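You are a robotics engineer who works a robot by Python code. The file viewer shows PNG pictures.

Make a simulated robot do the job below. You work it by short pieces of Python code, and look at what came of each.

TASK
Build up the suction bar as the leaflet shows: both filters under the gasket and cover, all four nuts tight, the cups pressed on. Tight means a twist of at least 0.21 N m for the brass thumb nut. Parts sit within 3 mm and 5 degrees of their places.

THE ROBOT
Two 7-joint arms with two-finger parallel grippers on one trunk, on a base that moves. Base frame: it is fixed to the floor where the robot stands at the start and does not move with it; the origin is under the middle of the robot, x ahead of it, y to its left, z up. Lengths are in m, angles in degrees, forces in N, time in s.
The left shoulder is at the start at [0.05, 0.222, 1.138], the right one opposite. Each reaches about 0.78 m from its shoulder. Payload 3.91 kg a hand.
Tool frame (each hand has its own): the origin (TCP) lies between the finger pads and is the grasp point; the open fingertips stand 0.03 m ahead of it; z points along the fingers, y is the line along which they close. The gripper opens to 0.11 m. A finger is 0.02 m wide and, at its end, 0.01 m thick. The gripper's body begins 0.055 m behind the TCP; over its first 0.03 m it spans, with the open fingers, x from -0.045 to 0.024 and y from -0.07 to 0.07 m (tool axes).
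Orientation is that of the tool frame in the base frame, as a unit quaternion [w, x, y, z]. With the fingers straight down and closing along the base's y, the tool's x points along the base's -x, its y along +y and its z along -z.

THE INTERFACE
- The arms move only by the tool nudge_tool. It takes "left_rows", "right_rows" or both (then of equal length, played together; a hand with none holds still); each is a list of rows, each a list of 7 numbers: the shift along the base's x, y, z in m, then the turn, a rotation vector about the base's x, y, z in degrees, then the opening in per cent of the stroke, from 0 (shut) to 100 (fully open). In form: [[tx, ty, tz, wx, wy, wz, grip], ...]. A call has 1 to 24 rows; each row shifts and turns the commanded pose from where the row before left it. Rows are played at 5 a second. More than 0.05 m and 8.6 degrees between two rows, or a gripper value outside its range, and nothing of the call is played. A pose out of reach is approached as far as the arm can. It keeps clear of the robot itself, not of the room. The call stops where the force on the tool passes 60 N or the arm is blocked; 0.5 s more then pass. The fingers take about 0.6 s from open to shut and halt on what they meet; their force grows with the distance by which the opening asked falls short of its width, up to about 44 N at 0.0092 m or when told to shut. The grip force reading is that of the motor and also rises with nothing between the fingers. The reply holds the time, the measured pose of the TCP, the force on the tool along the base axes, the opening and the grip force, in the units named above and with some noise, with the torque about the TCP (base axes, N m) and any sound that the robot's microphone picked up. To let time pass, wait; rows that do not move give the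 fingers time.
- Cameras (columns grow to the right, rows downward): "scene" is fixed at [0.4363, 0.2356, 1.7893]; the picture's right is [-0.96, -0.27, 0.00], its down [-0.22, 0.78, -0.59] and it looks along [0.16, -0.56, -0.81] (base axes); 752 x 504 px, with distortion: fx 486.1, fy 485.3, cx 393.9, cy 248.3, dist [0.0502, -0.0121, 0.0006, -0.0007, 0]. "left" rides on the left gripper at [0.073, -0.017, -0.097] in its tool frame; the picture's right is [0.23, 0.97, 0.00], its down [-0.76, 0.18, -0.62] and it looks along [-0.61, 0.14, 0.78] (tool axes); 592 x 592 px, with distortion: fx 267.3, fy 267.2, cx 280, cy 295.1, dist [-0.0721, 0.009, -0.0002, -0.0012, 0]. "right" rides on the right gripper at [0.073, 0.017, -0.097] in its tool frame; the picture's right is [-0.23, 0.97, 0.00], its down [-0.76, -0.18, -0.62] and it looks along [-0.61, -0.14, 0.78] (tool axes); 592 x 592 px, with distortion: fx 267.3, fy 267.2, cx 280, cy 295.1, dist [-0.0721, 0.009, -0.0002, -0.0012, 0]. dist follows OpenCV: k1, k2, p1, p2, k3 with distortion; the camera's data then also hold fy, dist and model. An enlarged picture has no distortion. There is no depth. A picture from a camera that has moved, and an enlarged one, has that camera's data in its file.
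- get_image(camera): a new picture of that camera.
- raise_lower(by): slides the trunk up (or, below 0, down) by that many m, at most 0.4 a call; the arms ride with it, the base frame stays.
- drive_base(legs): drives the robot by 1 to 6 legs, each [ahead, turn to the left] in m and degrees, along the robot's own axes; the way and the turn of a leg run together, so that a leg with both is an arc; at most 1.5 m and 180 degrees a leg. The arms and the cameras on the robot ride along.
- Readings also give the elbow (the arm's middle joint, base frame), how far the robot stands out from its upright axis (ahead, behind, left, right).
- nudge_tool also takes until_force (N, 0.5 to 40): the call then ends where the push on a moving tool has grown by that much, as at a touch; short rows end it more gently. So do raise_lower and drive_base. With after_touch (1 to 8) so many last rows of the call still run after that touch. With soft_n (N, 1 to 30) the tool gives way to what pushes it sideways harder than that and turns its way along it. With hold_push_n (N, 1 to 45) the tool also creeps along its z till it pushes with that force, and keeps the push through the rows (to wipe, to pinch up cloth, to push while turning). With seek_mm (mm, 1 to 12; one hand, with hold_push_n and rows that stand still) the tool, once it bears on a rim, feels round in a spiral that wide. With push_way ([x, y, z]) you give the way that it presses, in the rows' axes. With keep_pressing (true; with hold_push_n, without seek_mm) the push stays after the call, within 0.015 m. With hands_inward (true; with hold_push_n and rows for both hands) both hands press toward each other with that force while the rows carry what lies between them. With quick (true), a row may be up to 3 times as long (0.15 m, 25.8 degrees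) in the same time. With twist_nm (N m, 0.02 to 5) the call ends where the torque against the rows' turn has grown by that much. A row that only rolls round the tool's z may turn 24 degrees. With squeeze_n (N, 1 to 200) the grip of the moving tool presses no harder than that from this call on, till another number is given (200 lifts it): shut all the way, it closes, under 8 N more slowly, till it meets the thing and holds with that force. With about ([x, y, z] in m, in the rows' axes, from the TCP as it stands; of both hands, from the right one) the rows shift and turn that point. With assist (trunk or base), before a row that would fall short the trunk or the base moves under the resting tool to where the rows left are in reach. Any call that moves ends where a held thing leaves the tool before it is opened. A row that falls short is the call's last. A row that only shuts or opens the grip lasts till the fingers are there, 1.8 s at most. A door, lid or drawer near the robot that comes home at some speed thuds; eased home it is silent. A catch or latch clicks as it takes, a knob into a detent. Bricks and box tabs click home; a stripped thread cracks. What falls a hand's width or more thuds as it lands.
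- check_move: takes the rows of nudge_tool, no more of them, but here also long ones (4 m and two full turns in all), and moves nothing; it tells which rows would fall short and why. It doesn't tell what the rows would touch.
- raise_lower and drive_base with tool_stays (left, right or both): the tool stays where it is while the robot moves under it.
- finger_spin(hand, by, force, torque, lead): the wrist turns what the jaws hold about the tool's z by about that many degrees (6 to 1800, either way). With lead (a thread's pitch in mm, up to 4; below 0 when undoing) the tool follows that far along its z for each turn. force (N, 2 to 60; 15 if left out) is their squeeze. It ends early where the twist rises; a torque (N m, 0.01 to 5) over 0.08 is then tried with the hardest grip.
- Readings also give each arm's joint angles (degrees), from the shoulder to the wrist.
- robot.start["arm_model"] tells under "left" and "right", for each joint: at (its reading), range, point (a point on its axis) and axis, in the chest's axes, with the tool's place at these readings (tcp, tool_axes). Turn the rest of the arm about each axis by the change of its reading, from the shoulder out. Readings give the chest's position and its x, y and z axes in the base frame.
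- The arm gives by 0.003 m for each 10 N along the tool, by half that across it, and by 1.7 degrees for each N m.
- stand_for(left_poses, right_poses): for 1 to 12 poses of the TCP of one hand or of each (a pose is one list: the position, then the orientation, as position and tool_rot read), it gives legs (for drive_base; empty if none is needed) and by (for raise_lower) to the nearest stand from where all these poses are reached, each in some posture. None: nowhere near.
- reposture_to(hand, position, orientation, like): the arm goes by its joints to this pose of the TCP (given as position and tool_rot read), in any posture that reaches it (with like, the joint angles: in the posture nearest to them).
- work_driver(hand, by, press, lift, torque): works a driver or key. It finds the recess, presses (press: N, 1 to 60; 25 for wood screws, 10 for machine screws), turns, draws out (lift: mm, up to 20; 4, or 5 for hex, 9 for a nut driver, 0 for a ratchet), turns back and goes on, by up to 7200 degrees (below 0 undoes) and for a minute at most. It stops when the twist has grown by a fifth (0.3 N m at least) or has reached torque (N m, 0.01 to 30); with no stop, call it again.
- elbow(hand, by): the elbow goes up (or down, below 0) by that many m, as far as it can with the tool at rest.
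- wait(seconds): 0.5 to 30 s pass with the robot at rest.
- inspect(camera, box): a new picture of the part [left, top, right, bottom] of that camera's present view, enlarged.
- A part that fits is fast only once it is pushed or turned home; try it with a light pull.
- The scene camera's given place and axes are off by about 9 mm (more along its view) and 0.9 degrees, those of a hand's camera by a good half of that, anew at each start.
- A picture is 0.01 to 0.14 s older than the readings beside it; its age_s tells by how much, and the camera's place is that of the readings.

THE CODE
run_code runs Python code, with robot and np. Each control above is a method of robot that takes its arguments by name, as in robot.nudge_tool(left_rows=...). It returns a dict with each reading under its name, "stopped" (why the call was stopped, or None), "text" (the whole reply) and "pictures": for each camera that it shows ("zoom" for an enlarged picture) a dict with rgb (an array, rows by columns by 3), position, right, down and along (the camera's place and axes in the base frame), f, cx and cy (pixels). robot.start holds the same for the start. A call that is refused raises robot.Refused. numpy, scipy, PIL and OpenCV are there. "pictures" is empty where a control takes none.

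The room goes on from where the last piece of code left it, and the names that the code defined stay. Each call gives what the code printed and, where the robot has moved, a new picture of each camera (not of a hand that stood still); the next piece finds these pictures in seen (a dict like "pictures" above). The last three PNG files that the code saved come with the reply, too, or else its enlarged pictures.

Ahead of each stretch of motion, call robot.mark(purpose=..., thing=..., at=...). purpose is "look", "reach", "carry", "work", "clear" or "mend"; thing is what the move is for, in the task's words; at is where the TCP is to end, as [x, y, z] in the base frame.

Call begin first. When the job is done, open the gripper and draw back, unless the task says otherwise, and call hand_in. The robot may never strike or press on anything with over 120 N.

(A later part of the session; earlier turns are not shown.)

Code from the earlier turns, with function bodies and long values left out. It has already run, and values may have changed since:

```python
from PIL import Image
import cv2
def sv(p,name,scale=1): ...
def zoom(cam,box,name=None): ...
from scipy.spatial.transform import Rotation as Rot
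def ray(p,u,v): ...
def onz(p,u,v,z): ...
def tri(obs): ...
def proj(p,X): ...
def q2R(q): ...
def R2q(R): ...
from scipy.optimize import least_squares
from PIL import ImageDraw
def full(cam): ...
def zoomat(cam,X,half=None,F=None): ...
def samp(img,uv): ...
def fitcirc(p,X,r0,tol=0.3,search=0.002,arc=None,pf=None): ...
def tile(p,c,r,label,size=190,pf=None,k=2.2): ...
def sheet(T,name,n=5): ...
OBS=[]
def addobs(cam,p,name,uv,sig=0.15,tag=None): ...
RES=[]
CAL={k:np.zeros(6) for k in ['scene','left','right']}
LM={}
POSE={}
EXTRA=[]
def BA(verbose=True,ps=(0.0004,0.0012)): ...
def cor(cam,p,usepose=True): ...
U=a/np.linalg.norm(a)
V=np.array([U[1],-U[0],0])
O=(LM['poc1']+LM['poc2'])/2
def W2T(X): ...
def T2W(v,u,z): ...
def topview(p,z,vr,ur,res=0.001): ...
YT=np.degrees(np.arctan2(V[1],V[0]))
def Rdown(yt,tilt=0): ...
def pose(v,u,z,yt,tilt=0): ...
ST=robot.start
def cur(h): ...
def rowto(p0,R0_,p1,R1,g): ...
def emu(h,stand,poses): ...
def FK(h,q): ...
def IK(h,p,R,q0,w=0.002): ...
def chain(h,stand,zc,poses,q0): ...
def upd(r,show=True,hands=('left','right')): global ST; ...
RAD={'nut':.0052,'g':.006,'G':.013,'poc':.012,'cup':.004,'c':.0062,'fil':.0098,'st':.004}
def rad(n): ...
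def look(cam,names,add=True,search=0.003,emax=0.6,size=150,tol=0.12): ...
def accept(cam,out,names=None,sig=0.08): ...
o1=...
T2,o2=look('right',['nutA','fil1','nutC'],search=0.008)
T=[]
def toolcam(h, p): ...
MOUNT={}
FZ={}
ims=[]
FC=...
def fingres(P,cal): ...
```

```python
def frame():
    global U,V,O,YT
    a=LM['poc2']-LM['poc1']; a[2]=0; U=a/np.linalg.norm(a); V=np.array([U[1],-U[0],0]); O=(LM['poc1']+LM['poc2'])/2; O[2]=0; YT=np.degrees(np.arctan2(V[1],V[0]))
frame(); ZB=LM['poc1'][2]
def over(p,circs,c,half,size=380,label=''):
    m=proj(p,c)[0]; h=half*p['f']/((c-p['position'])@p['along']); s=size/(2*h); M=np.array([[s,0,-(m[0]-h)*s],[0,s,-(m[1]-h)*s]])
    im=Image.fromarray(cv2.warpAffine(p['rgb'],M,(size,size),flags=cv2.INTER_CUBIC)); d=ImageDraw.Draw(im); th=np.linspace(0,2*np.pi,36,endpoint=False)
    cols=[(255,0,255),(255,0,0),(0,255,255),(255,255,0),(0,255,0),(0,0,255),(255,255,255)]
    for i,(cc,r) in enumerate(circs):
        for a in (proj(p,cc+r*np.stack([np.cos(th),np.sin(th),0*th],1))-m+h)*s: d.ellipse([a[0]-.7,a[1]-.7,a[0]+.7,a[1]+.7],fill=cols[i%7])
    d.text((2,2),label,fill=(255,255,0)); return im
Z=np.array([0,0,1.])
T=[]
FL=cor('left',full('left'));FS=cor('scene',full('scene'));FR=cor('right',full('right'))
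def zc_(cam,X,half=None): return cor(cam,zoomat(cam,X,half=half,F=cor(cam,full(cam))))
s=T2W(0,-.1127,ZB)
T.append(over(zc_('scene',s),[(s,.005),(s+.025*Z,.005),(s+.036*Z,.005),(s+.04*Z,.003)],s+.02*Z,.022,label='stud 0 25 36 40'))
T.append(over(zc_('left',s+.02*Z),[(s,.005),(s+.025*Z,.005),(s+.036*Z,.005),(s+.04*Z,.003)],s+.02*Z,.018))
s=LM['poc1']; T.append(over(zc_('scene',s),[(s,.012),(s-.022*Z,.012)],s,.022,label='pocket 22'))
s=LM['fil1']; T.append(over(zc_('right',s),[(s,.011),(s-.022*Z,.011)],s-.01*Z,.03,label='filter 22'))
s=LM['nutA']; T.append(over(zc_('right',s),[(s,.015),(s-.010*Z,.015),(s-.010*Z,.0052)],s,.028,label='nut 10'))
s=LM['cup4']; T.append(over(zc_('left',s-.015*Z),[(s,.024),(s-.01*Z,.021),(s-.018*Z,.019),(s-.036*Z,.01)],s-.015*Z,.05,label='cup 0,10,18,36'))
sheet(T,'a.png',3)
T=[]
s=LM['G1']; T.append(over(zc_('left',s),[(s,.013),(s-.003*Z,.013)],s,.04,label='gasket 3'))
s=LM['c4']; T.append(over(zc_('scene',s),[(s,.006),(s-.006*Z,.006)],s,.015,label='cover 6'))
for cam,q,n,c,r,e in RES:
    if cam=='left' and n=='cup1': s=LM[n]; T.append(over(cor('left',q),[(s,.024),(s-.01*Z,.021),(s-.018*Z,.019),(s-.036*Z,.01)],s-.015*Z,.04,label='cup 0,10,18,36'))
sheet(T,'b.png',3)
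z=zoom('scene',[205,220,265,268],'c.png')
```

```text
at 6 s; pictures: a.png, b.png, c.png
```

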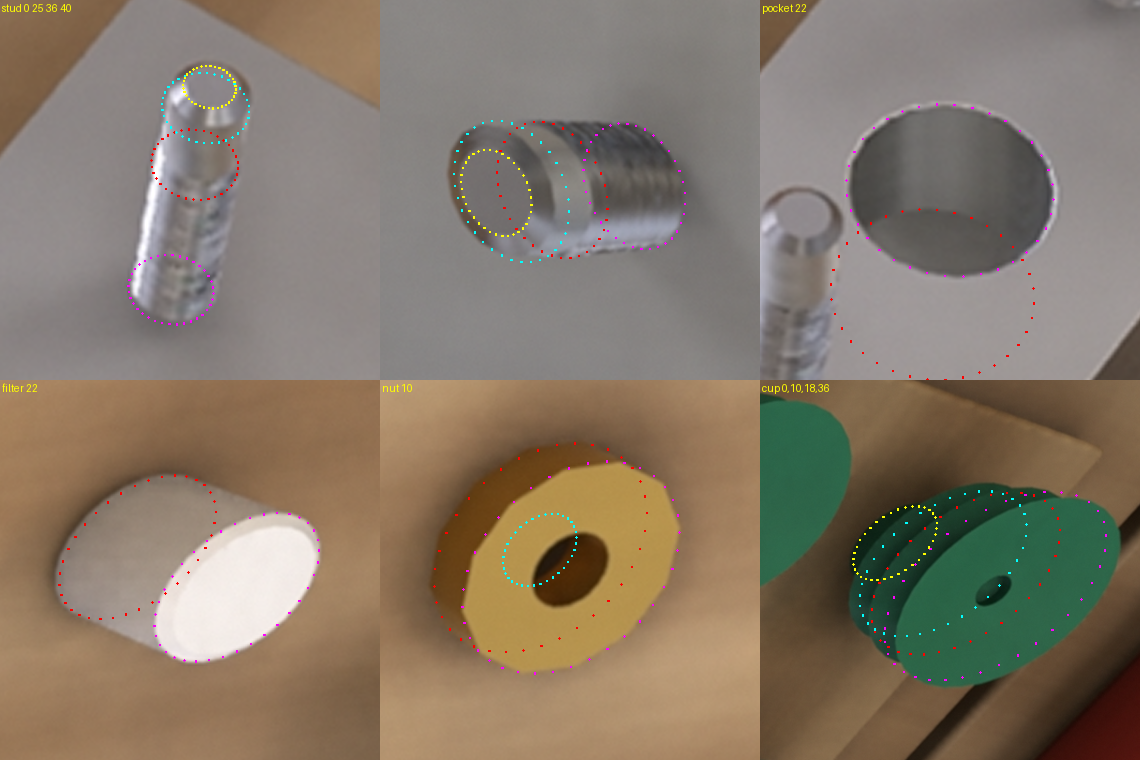

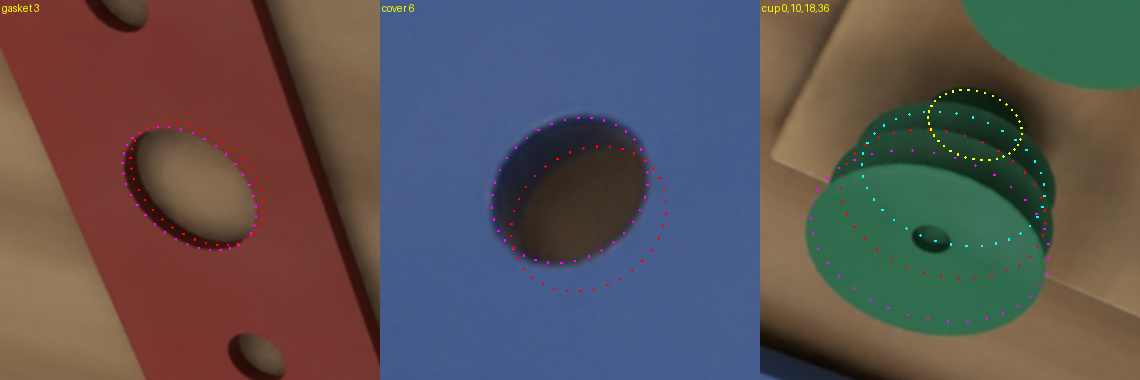

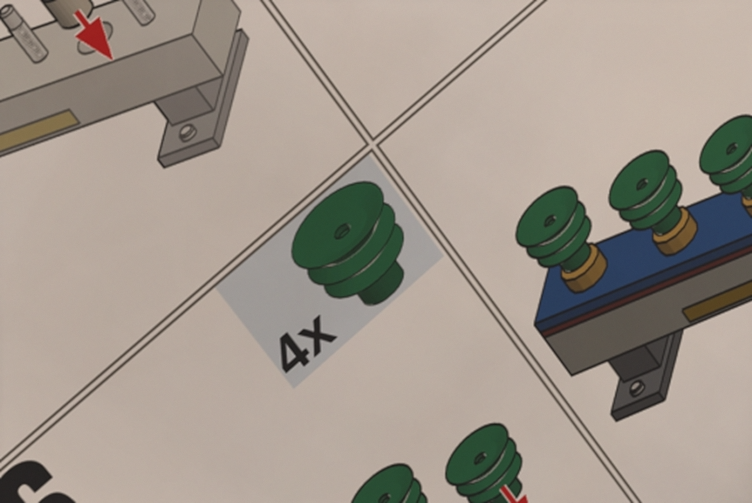

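```python
ZT=0.848
def chestT(): return np.array(ST['chest position']),np.array(ST['chest axes']).T
def IKw(h,p,R,q0=None):
    c,Rc=chestT(); return IK(h,Rc.T@(p-c),Rc.T@R,np.array(q0 if q0 is not None else ST[h+'_joint angles'],float))
p=np.r_[LM['fil1'][:2],0.985]; R=Rdown(-70)
q,e=IKw('right',p,R,[107,60,-95,135,-78,90,-40]); print(q,e)
robot.mark(purpose='reach',thing='filter',at=[float(x) for x in np.r_[p[:2],0.894]])
r=upd(robot.reposture_to(hand='right',position=[float(x) for x in p],orientation=R2q(R),like=[float(x) for x in q]))
```

```text
[106.4493  60.6116 -98.8377 134.8342 -80.4073  88.31   -34.3171] 2.4633922372568225e-07
t: 11.9
left_position: [0.5584, -0.3052, 1.1368]
left_tool_rot: [0.001, 0.153, 0.988, 0.0]
left_contact_force: [0.0, 0.1, -0.3]
left_ft_torque: [-0.02, -0.01, 0.02]
left_grip_width: 0.1101
left_gripper_force: 0.1
left_joint angles: [130.3, 14.2, -106.1, 87.7, -51.0, 88.1, -112.7]
left_elbow: [0.5184, -0.0202, 1.3225]
right_position: [0.4475, -0.355, 1.0048]
right_tool_rot: [-0.497, 0.63, 0.545, 0.243]
right_contact_force: [0.4, -1.3, 1.0]
right_ft_torque: [-0.03, -0.13, -0.1]
right_grip_width: 0.1099
right_gripper_force: 0.0
right_joint angles: [67.0, 52.0, -73.3, 111.8, -39.7, 68.7, -53.4]
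right_elbow: [0.2582, -0.6933, 1.0685]
trunk travel left (down, up): [-0.381, 0.102]
robot x, y, heading: [0.1717, -0.1976, -17.7]
stands out: [0.463, 0.293, 0.341, 0.512]
chest position: [0.1708, -0.1978, 1.1367]
chest axes: [[0.9527, -0.304, 0.0002], [0.304, 0.9527, 0.0001], [-0.0002, 0.0, 1.0]]
stops so far: 1, the hardest at 68 N
stopped (right hand): the force on the tool passed its limit at 68 N (the readings are from after the stop); the commanded pose is now the measured one
at 12 s; hardest force stop 68 N; pictures: scene, right
```

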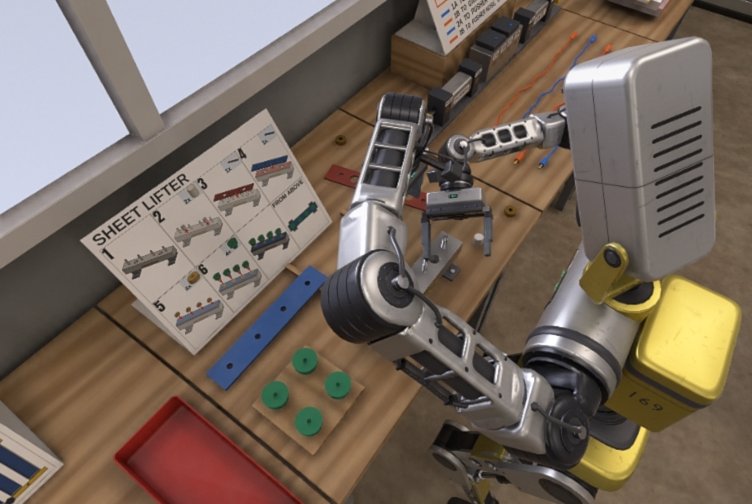

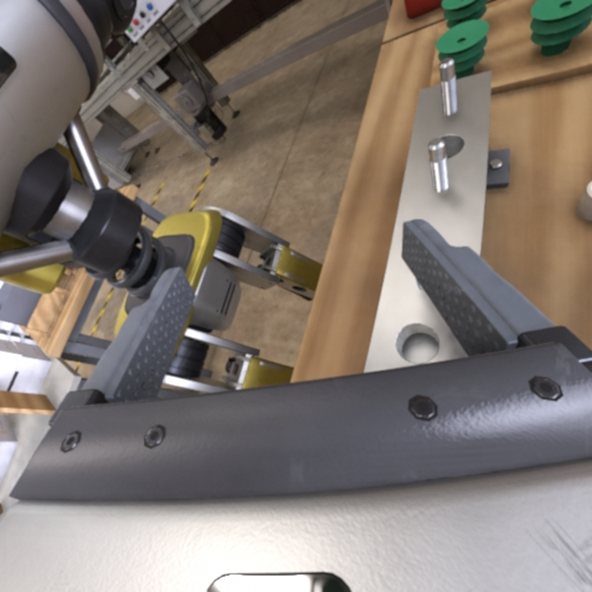

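```python
p,R=cur('right'); print('axes in bench frame',np.stack([V,U,Z])@R)
for s in [-1,1]: print(s,'tip',W2T(p+R@[0,s*.06,.03]),'root',W2T(p+R@[0,s*.08,-.03]),'body',W2T(p+R@[-.045,s*.07,-.055]))
print('cam',W2T(p+R@[.073,.017,-.097])); pl,Rl=cur('left'); print('left tip',W2T(pl+Rl@[0,-.06,.03]),'left cam',W2T(pl+Rl@[.073,-.017,-.097]))
z=zoom('scene',[380,130,530,290],'a.png')
T,o=look('scene',['fil1','nutA','poc1','cup1','c4'],search=.002)
T2,o2=look('left',['poc2','fil2','nutB','g1'],search=.002)
sheet(T+T2,'b.png'); sv(full('left'),'c.png')
```

```text
axes in bench frame [[ 0.1185  0.8424 -0.5257]
 [ 0.5167  0.3998  0.7571]
 [ 0.8479 -0.3614 -0.3879]]
-1 tip [-0.106  -0.0832  1.0148] root [-0.0913 -0.1366  1.0453] body [-0.0751 -0.1748  1.0133]
1 tip [-0.0049 -0.0352  0.9715] root [ 0.0435 -0.0727  0.9875] body [ 0.0429 -0.1189  0.9627]
cam [ 0.0343 -0.1109  1.0982]
left tip [ 0.0501 -0.0572  1.1068] left cam [-0.0249 -0.0173  1.2337]
scene fil1 shift mm [-0.2 -0.1] d 22.0 e 0.2
scene nutA shift mm [ 0. -0.] d 10.41 e 0.13
scene poc1 shift mm [0.1 0.1] d 23.7 e 0.25
scene cup1 shift mm [ 0. -0.] d 7.85 e 0.12
scene c4 shift mm [0. 0.] d 12.21 e 0.23
left poc2 shift mm [1. 2.] d 24.18 e 0.37
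left fil2 shift mm [1.4 1.9] d 22.17 e 0.15
left nutB shift mm [1.4 1.7] d 10.49 e 0.13
left g1 shift mm [1.2 0.8] d 11.75 e 0.81
at 12 s; pictures: a.png, b.png, c.png
```

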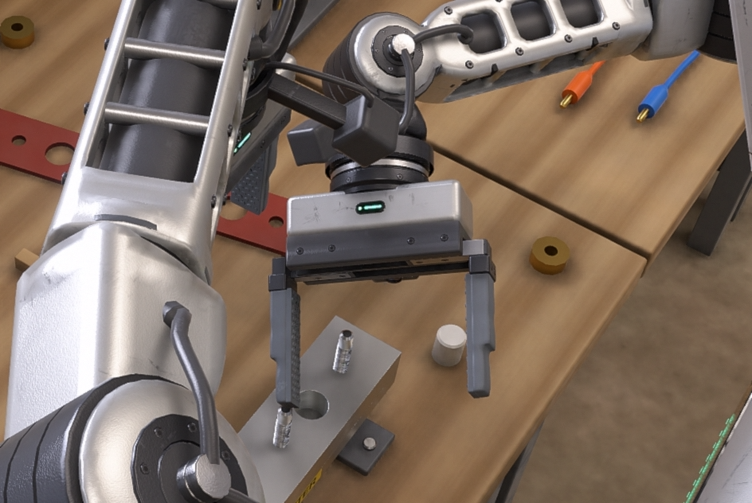

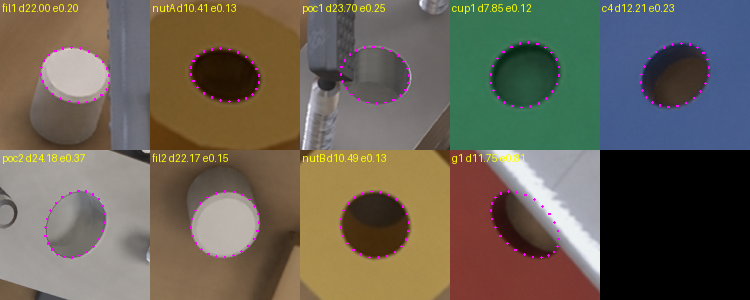

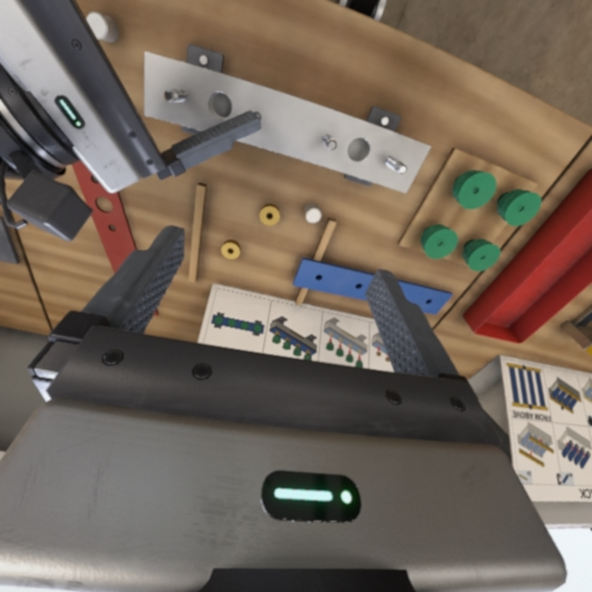

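```python
from scipy.spatial.transform import Slerp
# camera poses from the (steadier) TCP readings
def campose(h,pt,Rt): return pt+Rt@MOUNT[h][0],Rt@MOUNT[h][1]
old={'left':[(np.array([.4038,.0172,1.1374]),q2R([0,-.002,1,-.001])),(np.array([.55835,-.3053,1.1368]),q2R([.001,.153,.988,0]))],
     'right':[(np.array([.1828,-.5458,1.2015]),q2R([0,0,1,0])),(np.array([.1767,-.7739,1.202]),q2R([0,.154,.988,-.001]))]}
def meanR(*Rs): return Rot.from_matrix(np.array(Rs)).mean().as_matrix()
for o in OBS:
    if o['cam']!='scene':
        t,Rm=min([campose(o['cam'],*a) for a in old[o['cam']]],key=lambda a:np.linalg.norm(a[0]-o['t'])); o['t']=t; o['R']=meanR(Rm,o['R'])
def anchor(cam,p):
    if cam=='scene': return p
    t,Rm=campose(cam,*cur(cam)); Rg=np.stack([p['right'],p['down'],p['along']],1); q=dict(p); q['position']=t; q['right'],q['down'],q['along']=meanR(Rm,Rg).T; return q
def full(cam): return anchor(cam,robot.get_image(camera=cam)['pictures'][cam])
def zoom(cam,box,name=None):
    z=anchor(cam,robot.inspect(camera=cam,box=[int(b) for b in box])['pictures']['zoom'])
    if name: sv(z,name)
    return z
BA(['poc1','poc2','fil1','fil2'],ps=(0.0005,0.001)); frame(); ZB=LM['poc1'][2]
for t,v in POSE.items(): print(t[0],np.round(v[:3]*1000,1),np.round(np.degrees(v[3:]),2))
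GRIP={'left':100.,'right':100.}
def gp(w): return float(np.clip(w/0.11*100,0,100))
def path(h,wps,step=0.03,astep=7.5,n=None,smooth=0.12,start=None):
    # wps: list of (pos,R or None,grip or None); rounded corners, eased ends
    p0,R0_=start or cur(h); P=[p0];Rs=[R0_];G=[GRIP[h]]
    for p,R,g in wps: P.append(np.array(p,float)); Rs.append(Rs[-1] if R is None else R); G.append(G[-1] if g is None else g)
    P=np.array(P); Rr=Rot.from_matrix(np.array(Rs))
    seg=np.maximum(np.maximum(np.linalg.norm(np.diff(P,axis=0),axis=1)/step,np.degrees((Rr[1:]*Rr[:-1].inv()).magnitude())/astep),0.05)
    s=np.r_[0,np.cumsum(seg)]; N=n or int(np.ceil(s[-1]+1.6))
    w=np.ones(N); 
    if N>=4: w[0]=w[-1]=.4; w[1]=w[-2]=.8
    ts=np.r_[0,np.cumsum(w)]/w.sum()*s[-1]; ts[-1]=s[-1]
    def at(t): return np.stack([np.interp(t,s,P[:,i]) for i in range(3)],1)
    hw=np.minimum(np.minimum(ts,s[-1]-ts),0.8); Pp=np.mean([at(ts+k*hw) for k in np.linspace(-1,1,7)],0)
    Rp=Slerp(s,Rr)(ts); Gp=np.interp(ts,s,G)
    rows=[[float(a) for a in np.r_[Pp[i+1]-Pp[i],np.degrees((Rp[i+1]*Rp[i].inv()).as_rotvec()),Gp[i+1]]] for i in range(N)]
    return rows,Pp,Rp.as_matrix(),Gp
def handpts(h,g):
    w=g/100*.055; s=-1 if h=='left' else 1
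    A=[[x,k*y,z] for k in(-1,1) for x in(-.01,.01) for y,z in[(w,.03),(w+.01,.03),(w+.018,0),(w+.02,-.04)]]
    A+=[[x,y,z] for x in(-.045,0,.024) for y in np.linspace(-.08,.08,7) for z in(-.055,-.09)]
    A+=[[.073+a,s*.017+b,-.105+c] for a in(-.025,.03) for b in(-.025,.025) for c in(-.025,.02)]
    return np.array(A)
def clearance(h,Pp,Rp,Gp):
    out=[]
    for p,R,g in zip(Pp,Rp,Gp):
        X=W2T(p+handpts(h,g)@R.T); top=np.full(len(X),ZT)
        top[(abs(X[:,0])<.04)&(abs(X[:,1])<.16)]=ZB+.01; top[(abs(X[:,0])<.02)&(abs(X[:,1])<.13)]=ZB+.04
        top[(X[:,0]>-.03)&(X[:,0]<.11)&(X[:,1]>.22)&(X[:,1]<.36)]=.9
        m=(X[:,0]>.275)&(X[:,1]>-.075)&(X[:,1]<.37); top[m]=np.minimum(ZT+(X[m,0]-.275)*1.9,1.13)
        out.append((X[:,2]-top).min())
    return np.round(np.array(out)*1000)
def apart(a,b):
    from scipy.spatial.distance import cdist
    return np.round([cdist(p+handpts('left',g)@R.T,p2+handpts('right',g2)@R2.T).min()*1000 for p,R,g,p2,R2,g2 in zip(*a[1:],*b[1:])])
def plan(left=None,right=None,**k):
    W={h:w for h,w in(('left',left),('right',right)) if w}
    n=k.pop('n',None) or max(len(path(h,w,**k)[0]) for h,w in W.items()); PL={h:path(h,w,n=n,**k) for h,w in W.items()}
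    for h in PL: print(h,'rows',n,'clear',clearance(h,*PL[h][1:]))
    B={h:PL.get(h) or (None,[cur(h)[0]]*(n+1),[cur(h)[1]]*(n+1),[GRIP[h]]*(n+1)) for h in('left','right')}; print('hands apart min',apart(B['left'],B['right']).min())
    rows={h+'_rows':PL[h][0] for h in PL}
    t=robot.check_move(**rows)['text']; print(t); plan.ok=t.startswith('every row')
    return rows
def brief(r):
    for h in('left','right'):
        p,R=cur(h); Rt=np.stack([V,U,Z])@R
        print(h,'vuz',W2T(p),'yaw',round(np.degrees(np.arctan2(-Rt[0,1],Rt[1,1])),2),'lean',np.round(np.degrees(Rt[:2,2]),2),'F',r[h+'_contact_force'],'M',r[h+'_ft_torque'],'w',r[h+'_grip_width'],'gf',r[h+'_gripper_force'],'q',np.round(r[h+'_joint angles']))
    L=r['text'].split('\n'); i=[k for k,l in enumerate(L) if l.startswith('chest axes')][0]; print('t',r['t'],'chest',r['chest position'],L[i+1:],[l for l in L[:i] if 'mean' in l or 'sound' in l])
def go(rows,**k):
    r=upd(robot.nudge_tool(**rows,**k),show=False)
    for h in('left','right'):
        if h+'_rows' in rows: GRIP[h]=rows[h+'_rows'][-1][6]
    brief(r); return r
pr,Rr=cur('right'); pl,Rl=cur('left')
rows=plan(right=[(pr+.03*Z-.025*U,None,None),(np.r_[LM['fil1'][:2],1.03]+.02*U,Rdown(-70),70),(np.r_[LM['fil1'][:2],.97],None,gp(.04))],
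          left=[(pl+.05*U,None,None),(np.r_[LM['fil2'][:2],1.04],Rdown(90),70),(np.r_[LM['fil2'][:2],.97],None,gp(.04))])
```

```text
scene [-0.  -3.3 16. ] [-0.74  1.35 -0.78] sd [1.3 1.4 1.4] [0.08 0.08 0.06]
left [-0.4 -2.5 -5.9] [-0.04 -0.37 -0.1 ] sd [0.3 0.3 0.4] [0.09 0.07 0.07]
right [-5.  -3.1 12.3] [ 0.23  0.01 -0.25] sd [0.2 0.3 0.3] [0.09 0.07 0.06]
fil1 [ 0.4025 -0.4841  0.8714] sd [0.6 0.5 0.8] res [0.2 0.1 0.1 0.1]
fil2 [ 0.6298 -0.2666  0.8714] sd [0.9 0.5 0.8] res [0.1 0.1 0.1 0.1]
poc1 [ 0.4869 -0.3626  0.9188] sd [0.6 0.4 0.6] res [0.1 0.4 0.2]
poc2 [ 0.5384 -0.2214  0.9188] sd [0.6 0.4 0.6] res [0.6 1.  1. ]
cost 21.4 n 59
left [ 0.1 -0.5 -0.2] [-0.01  0.04  0.07]
right [ 0.1 -0.2 -0.2] [ 0.01  0.03 -0.03]
left [-0.2  0.6  0.3] [-0.   -0.06 -0.06]
right [0.1 0.  0. ] [ 0.   -0.02  0.02]
left rows 18 clear [178. 178. 178. 174. 166. 159. 151. 143. 135. 127. 119. 111. 103. 125. 117. 152. 126. 103.  92.]
right rows 18 clear [  2.   9.  22.  30.  31.  31.  31.  31.  32.  42.  42.  65.  71.  71. 148. 138. 118. 101.  92.]
hands apart min 17.0
every row is in reach
at 12 s; pictures: scene
```

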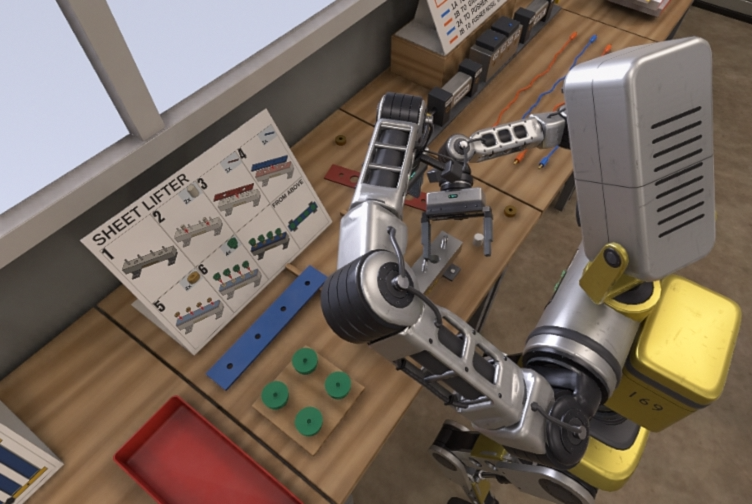

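```python
Wr=[(pr+.028*Z-.03*U,None,None),(np.r_[LM['fil1'][:2],1.03]+.02*U,Rdown(-70),70),(np.r_[LM['fil1'][:2],.96],None,gp(.04))]
Wl=[(pl+.07*U+.01*V,None,90),(np.r_[LM['fil2'][:2],1.03],Rdown(90),60),(np.r_[LM['fil2'][:2],.96],None,gp(.04))]
rows=plan(right=Wr,left=Wl); n=len(rows['left_rows']); ap=apart(path('left',Wl,n=n),path('right',Wr,n=n)); print(ap)
if plan.ok and ap.min()>=ap[0]-1:
    robot.mark(purpose='reach',thing='filter',at=[float(x) for x in np.r_[LM['fil1'][:2],0.894]])
    go(rows)
```

```text
left rows 18 clear [178. 178. 208. 257. 251. 161. 152. 143. 134. 125. 116. 106. 127. 118. 134. 144. 118.  94.  82.]
right rows 18 clear [  2.   9.  20.  28.  30.  30.  30.  30.  31.  41.  63.  65.  71. 150. 146. 131. 109.  91.  82.]
hands apart min 17.0
every row is in reach
[ 17.  34.  65.  99. 101.  97. 101.  87.  73.  70.  79.  81.  89. 103. 122. 132. 137. 142. 144.]
left vuz [0.1004 0.0668 0.9584] yaw 90.09 lean [0. 0.] F [0.6, -0.1, 0.3] M [0.02, -0.01, 0.04] w 0.0398 gf 0.0 q [ 119.   16. -128.   93.  -60.   63.  -33.]
right vuz [-0.0375 -0.2158  0.9607] yaw -71.1 lean [-0.55 -0.63] F [0.4, 0.6, -0.5] M [0.01, 0.02, -0.03] w 0.0402 gf 0.1 q [ 88.  60. -84. 135. -88.  94. -32.]
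t 16.0 chest [0.1709, -0.1979, 1.138] ['stops so far: 1, the hardest at 68 N'] []
at 16 s; pictures: scene, right, left
```

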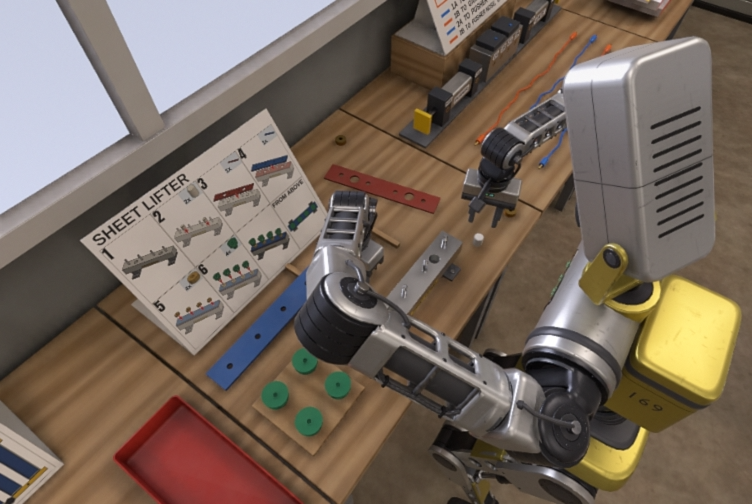

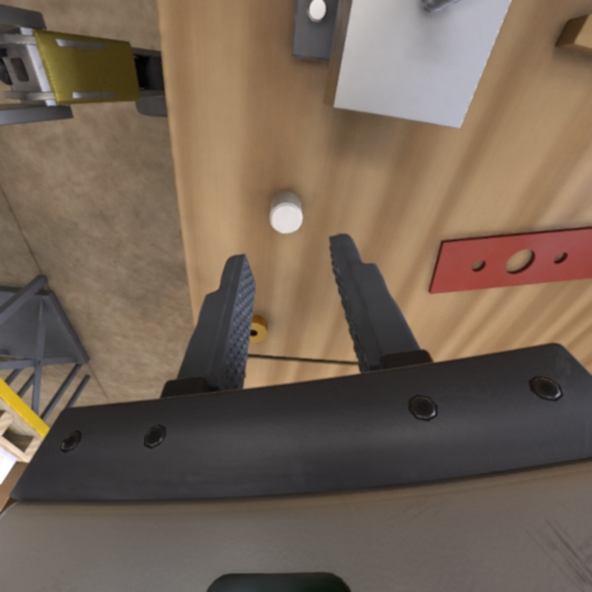

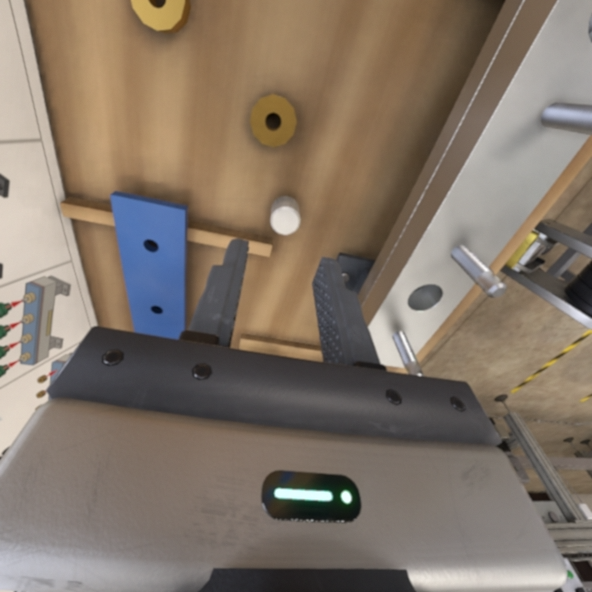

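```python
T1,o1=look('left',['fil2','nutB','poc2','c1','c2'],search=0.003)
T2,o2=look('right',['fil1','g1','G1','g2'],search=0.003)
sheet(T1+T2,'a.png',5)
accept('left',o1);accept('right',o2)
BA(['poc1','poc2','fil1','fil2','g1','c1','nutB'],ps=(0.0005,0.001)); frame(); ZB=LM['poc1'][2]
for t,v in POSE.items(): print(t[0],np.round(v[:3]*1000,1),np.round(np.degrees(v[3:]),2))
print(W2T(LM['fil1']),W2T(LM['fil2'])); print(W2T(cur('right')[0]),W2T(cur('left')[0]))
print(np.linalg.norm(LM['poc1']-LM['poc2']),np.linalg.norm(LM['g1']-LM['g4']),np.linalg.norm(LM['c1']-LM['c4']),np.linalg.norm(LM['cup1']-LM['cup2']))
```

```text
left fil2 shift mm [-2.3  2.5] d 22.06 e 0.19
left nutB shift mm [-2.4  2.4] d 10.57 e 0.46
left poc2 shift mm [-2.2  2.6] d 23.79 e 0.78
left c1 shift mm [-2.5  2.1] d 11.89 e 0.58
left c2 shift mm [-2.4  1.9] d 11.7 e 0.65
right fil1 shift mm [-1.6  0.3] d 22.13 e 0.27
right g1 shift mm [-0.5 -0.2] d 12.07 e 0.11
right G1 shift mm [-0.3 -0.1] d 25.68 e 0.22
right g2 shift mm [-0.  -0.2] d 12.11 e 0.09
scene [-0.3 -2.5 17.7] [-0.72  1.43 -0.87] sd [1.2 1.2 1. ] [0.06 0.07 0.05]
left [-0.2 -2.1 -6.4] [ 0.09 -0.38 -0.16] sd [0.2 0.3 0.4] [0.08 0.06 0.06]
right [-5.2 -2.9 12.3] [ 0.28  0.09 -0.3 ] sd [0.2 0.2 0.3] [0.07 0.06 0.06]
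c1 [ 0.7376 -0.2572  0.8696] sd [0.5 0.4 0.5] res [0.1 0.2 0.1]
fil1 [ 0.4013 -0.4833  0.8727] sd [0.3 0.4 0.5] res [0.1 0.2 0.2 0.1 0.3]
fil2 [ 0.6278 -0.2659  0.8727] sd [0.4 0.4 0.5] res [0.1 0.2 0.1 0.2 0. ]
g1 [ 0.554  -0.5713  0.8528] sd [0.4 0.4 0.6] res [0.5 0.2 0.6 0.2]
nutB [ 0.6287 -0.329   0.8603] sd [0.4 0.3 0.5] res [0.5 0.1 0.2 0.6 0.2]
poc1 [ 0.4857 -0.3619  0.9199] sd [0.3 0.3 0.5] res [0.1 0.3 0.2]
poc2 [ 0.5369 -0.2209  0.9199] sd [0.3 0.3 0.5] res [0.5 1.3 1.1 0.1]
cost 29.8 n 68
left [ 0.2 -0.7 -0.2] [-0.01  0.04  0.1 ]
right [ 0.2 -0.2 -0.6] [-0.    0.06 -0.04]
left [0.3 0.2 0.1] [ 0.02 -0.04 -0.05]
right [ 0.6  0.  -0.1] [0.02 0.01 0.02]
left [-0.5 -0.5 -0.7] [ 0.03 -0.01 -0.05]
right [ 0.2 -0.1  0.4] [-0.   -0.03 -0.  ]
[-0.0377 -0.218   0.8727] [0.1008 0.0638 0.8727]
[-0.0362 -0.2159  0.9607] [0.102  0.0667 0.9584]
0.14996507396567346 0.22487622105684246 0.22492496108567203 0.0799802523158263
at 16 s; pictures: a.png
```

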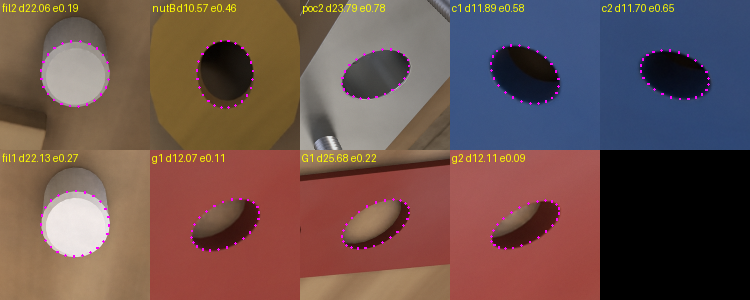

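```python
ZT=0.849
def true(h):
    p,R=cur(h); F=full(h); d=POSE.get((h,tuple(np.round(F['position'],4))))
    if d is None: return p,R
    c=cor(h,F); tc=toolcam(h,F); Rc=np.stack([c['right'],c['down'],c['along']],1); Rm=np.stack([tc['right'],tc['down'],tc['along']],1)
    Rt=Rc@Rm.T; return c['position']-Rt@tc['position'],Rt
_path=path
def path(h,wps,**k): return _path(h,wps,start=k.pop('start',None) or true(h),**k)
for h in('left','right'): print(W2T(true(h)[0]),W2T(cur(h)[0]))
gz=0.8947
rows=plan(right=[(np.r_[LM['fil1'][:2],.93],Rdown(-70),None),(np.r_[LM['fil1'][:2],gz],None,gp(.034))],left=[(np.r_[LM['fil2'][:2],.93],Rdown(90),None),(np.r_[LM['fil2'][:2],gz],None,gp(.034))],step=.018)
if plan.ok: go(rows)
def inhand(h,Xw,r0,search=.003,tol=.08,arc=None,label=''):
    # fit a level circle, give its centre in the tool frame
    F=cor(h,full(h)); half=max(51,(r0*1.6+search)/((Xw-F['position'])@F['along'])*F['f'])
    q=cor(h,zoomat(h,Xw,F=F,half=half)); c,r,e=fitcirc(q,Xw,r0,tol=tol,search=search,arc=arc); p,R=true(h)
    tc=toolcam(h,q); uv=proj(q,c)[0]; o,d=ray(tc,*uv); ct=o+d*np.linalg.norm(c-q['position'])
    print(h,label,'tool mm',np.round(ct*1000,2),'d',round(r*2000,2),'e',round(e,2)); return ct,r,tile(q,c,r,label,size=250,k=1.7)
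a=inhand('left',LM['fil2'],.011);b=inhand('right',LM['fil1'],.011); sheet([a[2],b[2]],'a.png')
```

```text
[0.1025 0.066  0.9586] [0.102  0.0667 0.9584]
[-0.036  -0.216   0.9603] [-0.0362 -0.2159  0.9607]
left rows 6 clear [80. 74. 62. 48. 33. 22. 16.]
right rows 6 clear [81. 75. 63. 49. 34. 22. 16.]
hands apart min 140.0
every row is in reach
left vuz [0.1006 0.0651 0.8967] yaw 90.04 lean [0.07 0.09] F [0.1, 0.6, -0.1] M [-0.02, 0.01, 0.0] w 0.0356 gf 0.0 q [ 111.   16. -129.   92.  -68.   59.  -29.]
right vuz [-0.0384 -0.2199  0.895 ] yaw -70.25 lean [ 0.1  -0.05] F [-0.4, 0.1, -0.7] M [-0.01, 0.0, -0.04] w 0.0355 gf 0.0 q [  79.   61.  -91.  135. -101.   86.  -33.]
t 17.6 chest [0.1708, -0.1979, 1.1378] ['stops so far: 1, the hardest at 68 N'] []
left  tool mm [-1.55 -0.67 24.02] d 20.74 e 1.36
right  tool mm [-0.21  0.84 22.22] d 21.89 e 0.58
at 18 s; pictures: scene, right, left, a.png
```

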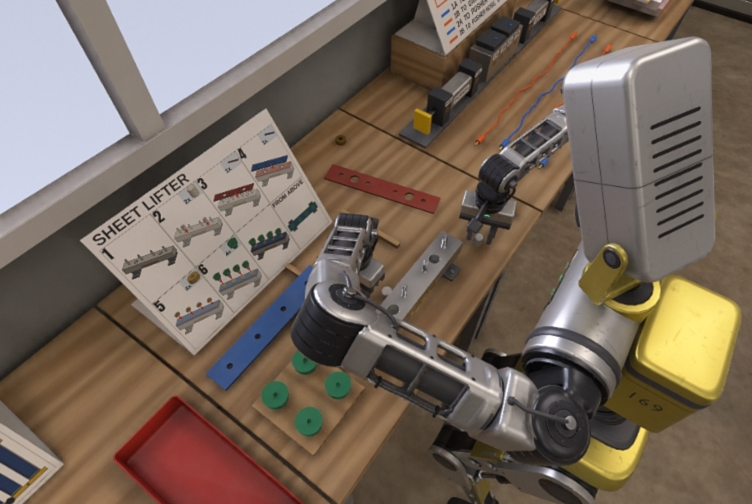

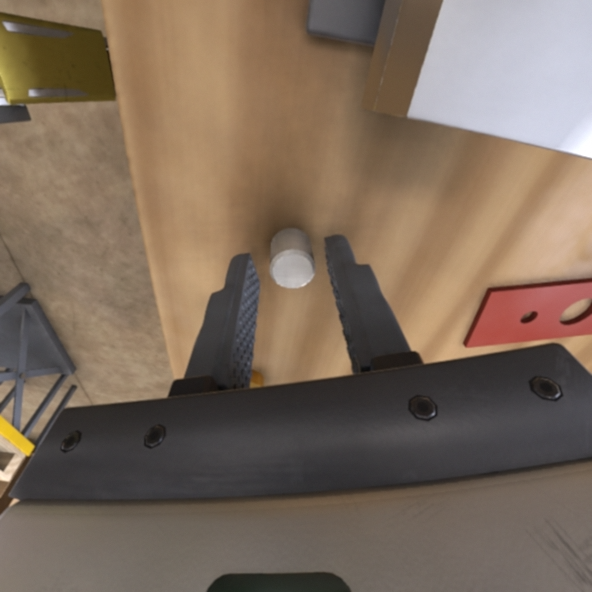

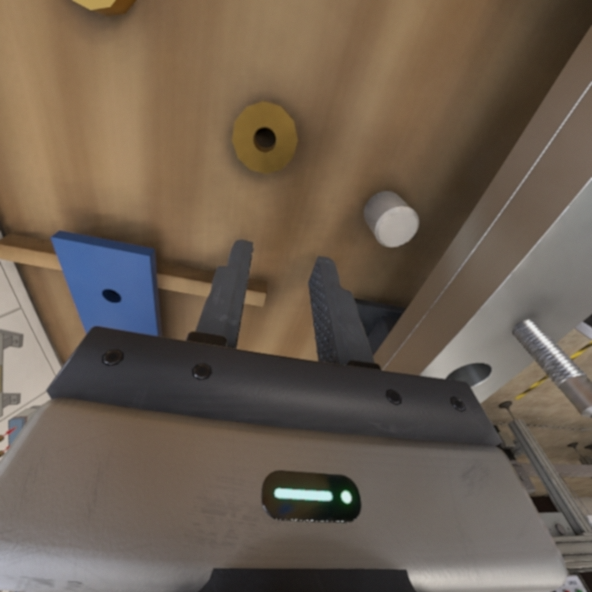

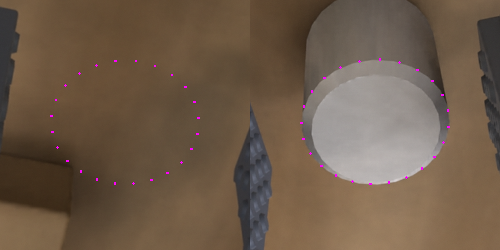

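```python
T1,o1=look('left',['nutB','c1'],search=0.003); T2,o2=look('right',['g1','fil1'],search=.003)
accept('left',o1);accept('right',o2); BA(['nutB','fil1'],ps=(0.0006,0.001))
F=cor('left',full('left')); X=onz(F,397,226,LM['fil1'][2]); a=inhand('left',X,.011); p,R=true('left'); X=p+R@a[0]; print(W2T(X)); LM['fil3']=X
T3,o3=look('scene',['nutA','nutD','g4','cup1','cup2','cup3','cup4','c4'],search=.002)
sheet(T1+T2+[a[2].resize((150,150))]+T3,'a.png',7)
```

```text
left nutB shift mm [0.2 1.9] d 10.58 e 0.48
left c1 shift mm [0.5 2.1] d 11.79 e 0.89
right g1 shift mm [-0.5 -1.7] d 11.95 e 0.11
right fil1 shift mm [-0.4 -1.8] d 21.93 e 0.54
scene [-0.  -2.4 17.2] [-0.71  1.42 -0.89] sd [1.3 1.2 1.1] [0.06 0.07 0.05]
left [-0.2 -2.2 -6.6] [ 0.08 -0.37 -0.18] sd [0.2 0.3 0.4] [0.08 0.06 0.06]
right [-5.3 -3.  12.2] [ 0.27  0.13 -0.31] sd [0.2 0.2 0.3] [0.08 0.06 0.06]
fil1 [ 0.4013 -0.4834  0.8729] sd [0.3 0.4 0.5] res [0.1 0.1 0.3 0.3 0.3 0.4]
nutB [ 0.6286 -0.3288  0.8605] sd [0.4 0.3 0.5] res [0.5 0.2 0.2 0.7 0.2 0.1]
cost 35.0 n 72
left  tool mm [37.75 50.   23.43] d 21.83 e 0.8
[0.051  0.0259 0.8729]
scene nutA shift mm [-1.7  1.7] d 11.03 e 0.58
scene nutD shift mm [0. 0.] d 10.36 e 0.15
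scene g4 shift mm [-0.  0.] d 11.95 e 0.14
scene cup1 shift mm [ 0. -0.] d 7.83 e 0.12
scene cup2 shift mm [-0.1 -0.1] d 7.84 e 0.11
scene cup3 shift mm [-0.  0.] d 7.85 e 0.12
scene cup4 shift mm [-0.  0.] d 7.86 e 0.12
scene c4 shift mm [0. 0.] d 12.17 e 0.24
at 18 s; pictures: a.png
```

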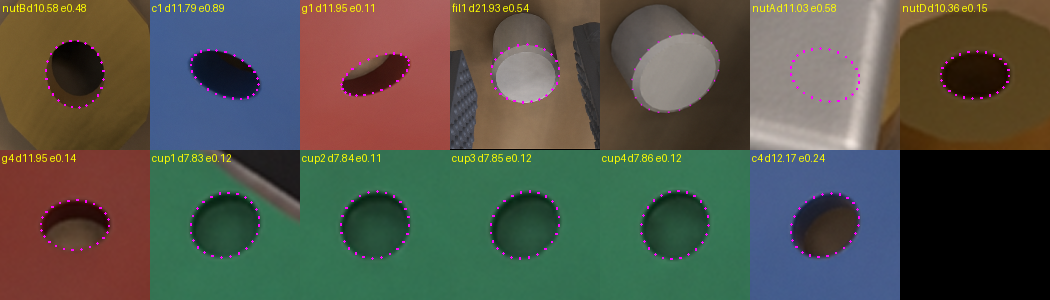

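```python
PS=(0.0012,0.001)
BA(['poc1','poc2'],ps=PS); frame(); ZB=LM['poc1'][2]
EST={h:true(h) for h in('left','right')}
a=inhand('left',LM['fil3'],.011); LM['fil3']=EST['left'][0]+EST['left'][1]@a[0]; print(W2T(LM['fil3']))
def true(h): return EST[h]
def cam_(h,p):
    if h=='scene': return cor(h,p)
    pt,Rt=EST[h]; q=toolcam(h,p); q['position']=pt+Rt@q['position']
    for k in('right','down','along'): q[k]=Rt@q[k]
    return q
def zat(h,X,rr=0.0):
    F=cam_(h,full(h)); return zoomat(h,X,F=F,half=min(250,max(F['rgb'].shape[1]/12+1,rr/((X-F['position'])@F['along'])*F['f'])))
def track(r,rows=None):
    for h in('left','right'):
        p,R=EST[h]; pm,Rm=cur(h); rw=(rows or {}).get(h+'_rows')
        if rw is not None:
            for a in rw: p=p+np.array(a[:3]); R=Rot.from_rotvec(np.radians(a[3:6])).as_matrix()@R
            GRIP[h]=rw[-1][6]
        if np.linalg.norm(pm-p)>.004: p=pm
        elif rw is not None: p=.8*p+.2*pm
        EST[h]=(p,Rm)
def go(rows,**k):
    r=upd(robot.nudge_tool(**rows,**k),show=False); track(r,rows); brief(r); return r
def loc(h,names,search=.003,size=150,keep=False):
    T=[];ob=[];out={}
    for n in names:
        X=LM[n]; F=cam_(h,full(h)); u,v=proj(F,X)[0]
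        if not(10<u<582 and 10<v<582): print(n,'out of view'); continue
        q=zat(h,X,rad(n)*2+search); qc=cam_(h,q); c,r,e=fitcirc(qc,X,rad(n),tol=.06 if n[:3]=='fil' else .12,search=search); out[n]=(q,qc,c,r,e)
        T.append(tile(qc,c,r,f'{n} d{r*2000:.2f} e{e:.2f}',size=size)); print(h,n,'shift',np.round(np.array([(c-X)@V,(c-X)@U])*1000,2),'d',round(r*2000,2),'e',round(e,2))
        ob.append((X,toolcam(h,q),proj(qc,c)[0]))
    p,R=EST[h]
    def f(x):
        Rn=Rot.from_rotvec(x[3:]).as_matrix()@R
        return np.concatenate([(proj(tc,(X-p-x[:3])@Rn)[0]-uv)/tc['f']/0.0007 for X,tc,uv in ob]+[x[:3]/np.array([.002,.002,.001]),x[3:]/.0012])
    s=least_squares(f,np.zeros(6),x_scale=1e-3,loss='soft_l1',f_scale=2)
    EST[h]=(p+s.x[:3],Rot.from_rotvec(s.x[3:]).as_matrix()@R); print(h,'at',W2T(EST[h][0]),'moved est mm',np.round(s.x[:3]*1000,2),'deg',np.round(np.degrees(s.x[3:]),2),'res',np.round(s.fun[:-6],1))
    loc.out=out
    return T
def inhand(h,Xt,r0,search=.003,tol=.08,arc=None,label='',size=150):
    p,R=EST[h]; Xw=p+R@np.array(Xt); q=cam_(h,zat(h,Xw,r0*1.7+search)); c,r,e=fitcirc(q,Xw,r0,tol=tol,search=search,arc=arc); ct=R.T@(c-p)
    print(h,label,'tool mm',np.round(ct*1000,2),'d',round(r*2000,2),'e',round(e,2)); return ct,r,tile(q,c,r,label,size=size,k=1.7)
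def mark(pu,th,at): robot.mark(purpose=pu,thing=th,at=[float(x) for x in at])
def xy(X,z): return np.r_[np.asarray(X)[:2],z]
pl=EST['left'][0]
rows=plan(left=[(pl+.035*Z,Rdown(80),None),(xy(LM['fil3'],.94)+.004*V,Rdown(3),None),(xy(LM['fil3'],.915),Rdown(0),None),(xy(LM['fil3'],gz),None,None)],step=.015)
n=len(rows['left_rows'])
d=xy(LM['fil1'],gz)-EST['right'][0]; print(d)
rows['right_rows']=[[*map(float,d),0,0,0,GRIP['right']]]+[[0,0,0,0,0,0,0]]*(n-1)
if plan.ok:
    mark('reach','filter',xy(LM['fil3'],gz)); go(rows,squeeze_n=15)
    T=loc('left',['fil3','nutB','nutC']); a=inhand('right',[0,0,.022],.011); sheet(T+[a[2]],'a.png')
```

```text
scene [ 0.5 -2.4 16.7] [-0.71  1.38 -0.86] sd [1.5 1.3 1.6] [0.07 0.08 0.07]
left [-0.3 -2.3 -6.3] [ 0.02 -0.36 -0.18] sd [0.3 0.3 0.4] [0.08 0.07 0.07]
right [-5.2 -3.  12.3] [ 0.25  0.09 -0.29] sd [0.2 0.3 0.3] [0.09 0.08 0.07]
poc1 [ 0.4858 -0.3618  0.9197] sd [0.5 0.5 0.7] res [0.2 0.2 0.1]
poc2 [ 0.537  -0.2208  0.9197] sd [0.5 0.6 0.7] res [0.6 0.7 0.9 0.1]
cost 25.9 n 72
left  tool mm [37.6  49.88 23.47] d 21.8 e 0.79
[0.0514 0.0256 0.8729]
left rows 18 clear [17. 23.  9. 21. 27. 28. 29. 30. 31. 31. 32. 33. 34. 60. 57. 47. 33. 21. 16.]
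hands apart min 69.0
every row is in reach
[ 0.0009 -0.0003 -0.0001]
left vuz [0.0512 0.0248 0.8951] yaw -0.06 lean [0. 0.] F [0.0, 0.6, -0.3] M [0.02, 0.01, -0.03] w 0.0356 gf 0.1 q [ 106.   16. -119.  101.  -78.   64. -104.]
right vuz [-0.0378 -0.219   0.8959] yaw -70.35 lean [0.15 0.05] F [0.3, 0.3, -0.7] M [0.01, 0.04, -0.03] w 0.0212 gf 12.4 q [  79.   61.  -90.  135. -101.   86.  -33.]
t 21.7 chest [0.1708, -0.1978, 1.1375] ['stops so far: 1, the hardest at 68 N'] []
left fil3 shift [ 0.09 -0.28] d 21.0 e 0.96
left nutB shift [ 0.08 -0.48] d 10.72 e 0.73
left nutC shift [ 0.21 -2.58] d 11.04 e 1.14
left at [0.0518 0.0259 0.8942] moved est mm [ 0.49  0.26 -0.61] deg [-0.02 -0.03  0.25] res [-0.2 -0.7 -1.9  0.1  8.5  1.1]
right  tool mm [ 0.4  -0.13 22.  ] d 21.8 e 1.17
at 22 s; pictures: scene, right, left, a.png
```

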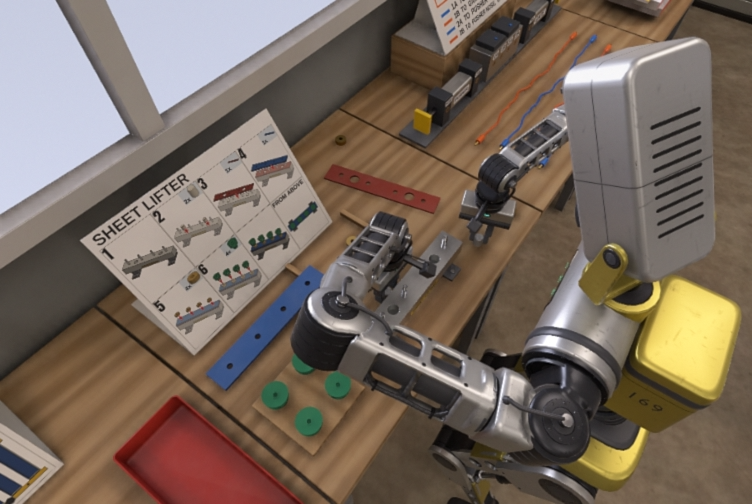

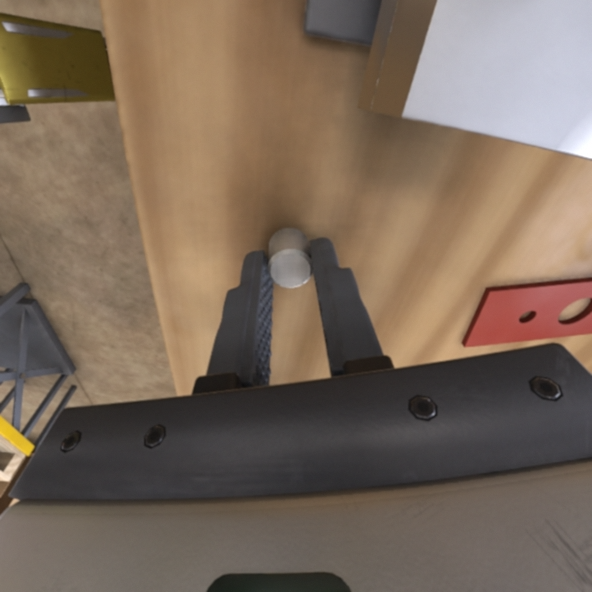

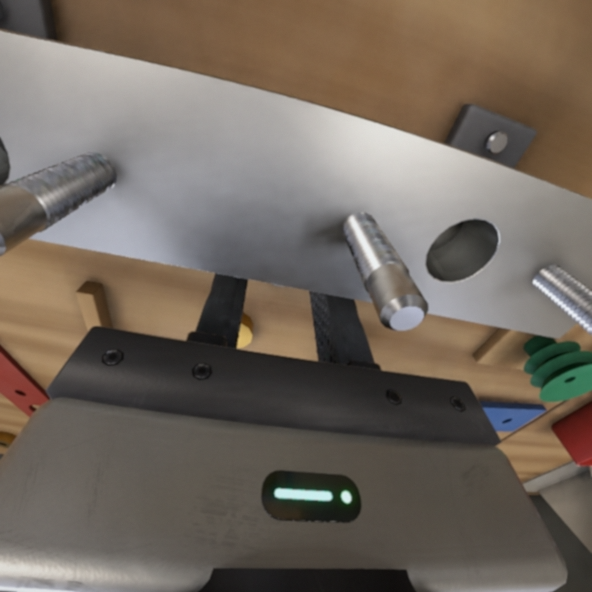

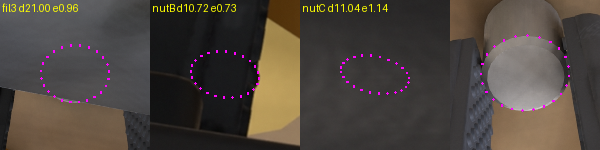

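```python
RAD['st']=.003
for i,u in enumerate([-.1125,-.0375,.0375,.1125]): LM[f'st{i+1}']=T2W(0,u,ZB+.04)
EST['left']=(EST['left'][0]-[.0005,.0003,-.0006],cur('left')[1])
T=loc('left',['poc2','st3'],search=.0015,size=250); sheet(T,'a.png')
print(W2T(LM['fil3']))
if np.linalg.norm((EST['left'][0]-LM['fil3'])[:2])<.002: go({'left_rows':[[0,0,0,0,0,0,0]]})
```

```text
left poc2 shift [ 0.47 -0.76] d 23.68 e 0.48
left st3 shift [ 0.65 -0.29] d 6.17 e 0.37
left at [0.0509 0.0261 0.8946] moved est mm [-0.27  0.84 -0.21] deg [ 0.22 -0.06 -0.01] res [ 1.4  1.3 -0.7 -0.7]
[0.0514 0.0256 0.8729]
left vuz [0.051  0.0244 0.8951] yaw -0.06 lean [ 0.02 -0.11] F [-0.2, 0.6, 0.8] M [-0.02, 0.03, 0.01] w 0.0211 gf 11.8 q [ 106.   16. -119.  101.  -78.   64. -104.]
right vuz [-0.0378 -0.219   0.8959] yaw -70.35 lean [0.15 0.05] F [-0.1, -0.2, -0.1] M [0.02, 0.01, -0.03] w 0.0212 gf 12.2 q [  79.   61.  -90.  135. -101.   86.  -33.]
t 23.0 chest [0.1708, -0.1979, 1.1375] ['stops so far: 1, the hardest at 68 N'] ['left_mean force: [0.14, -0.05, 0.16]', 'right_mean force: [-0.01, -0.08, -0.15]']
at 23 s; pictures: scene, left, a.png
```

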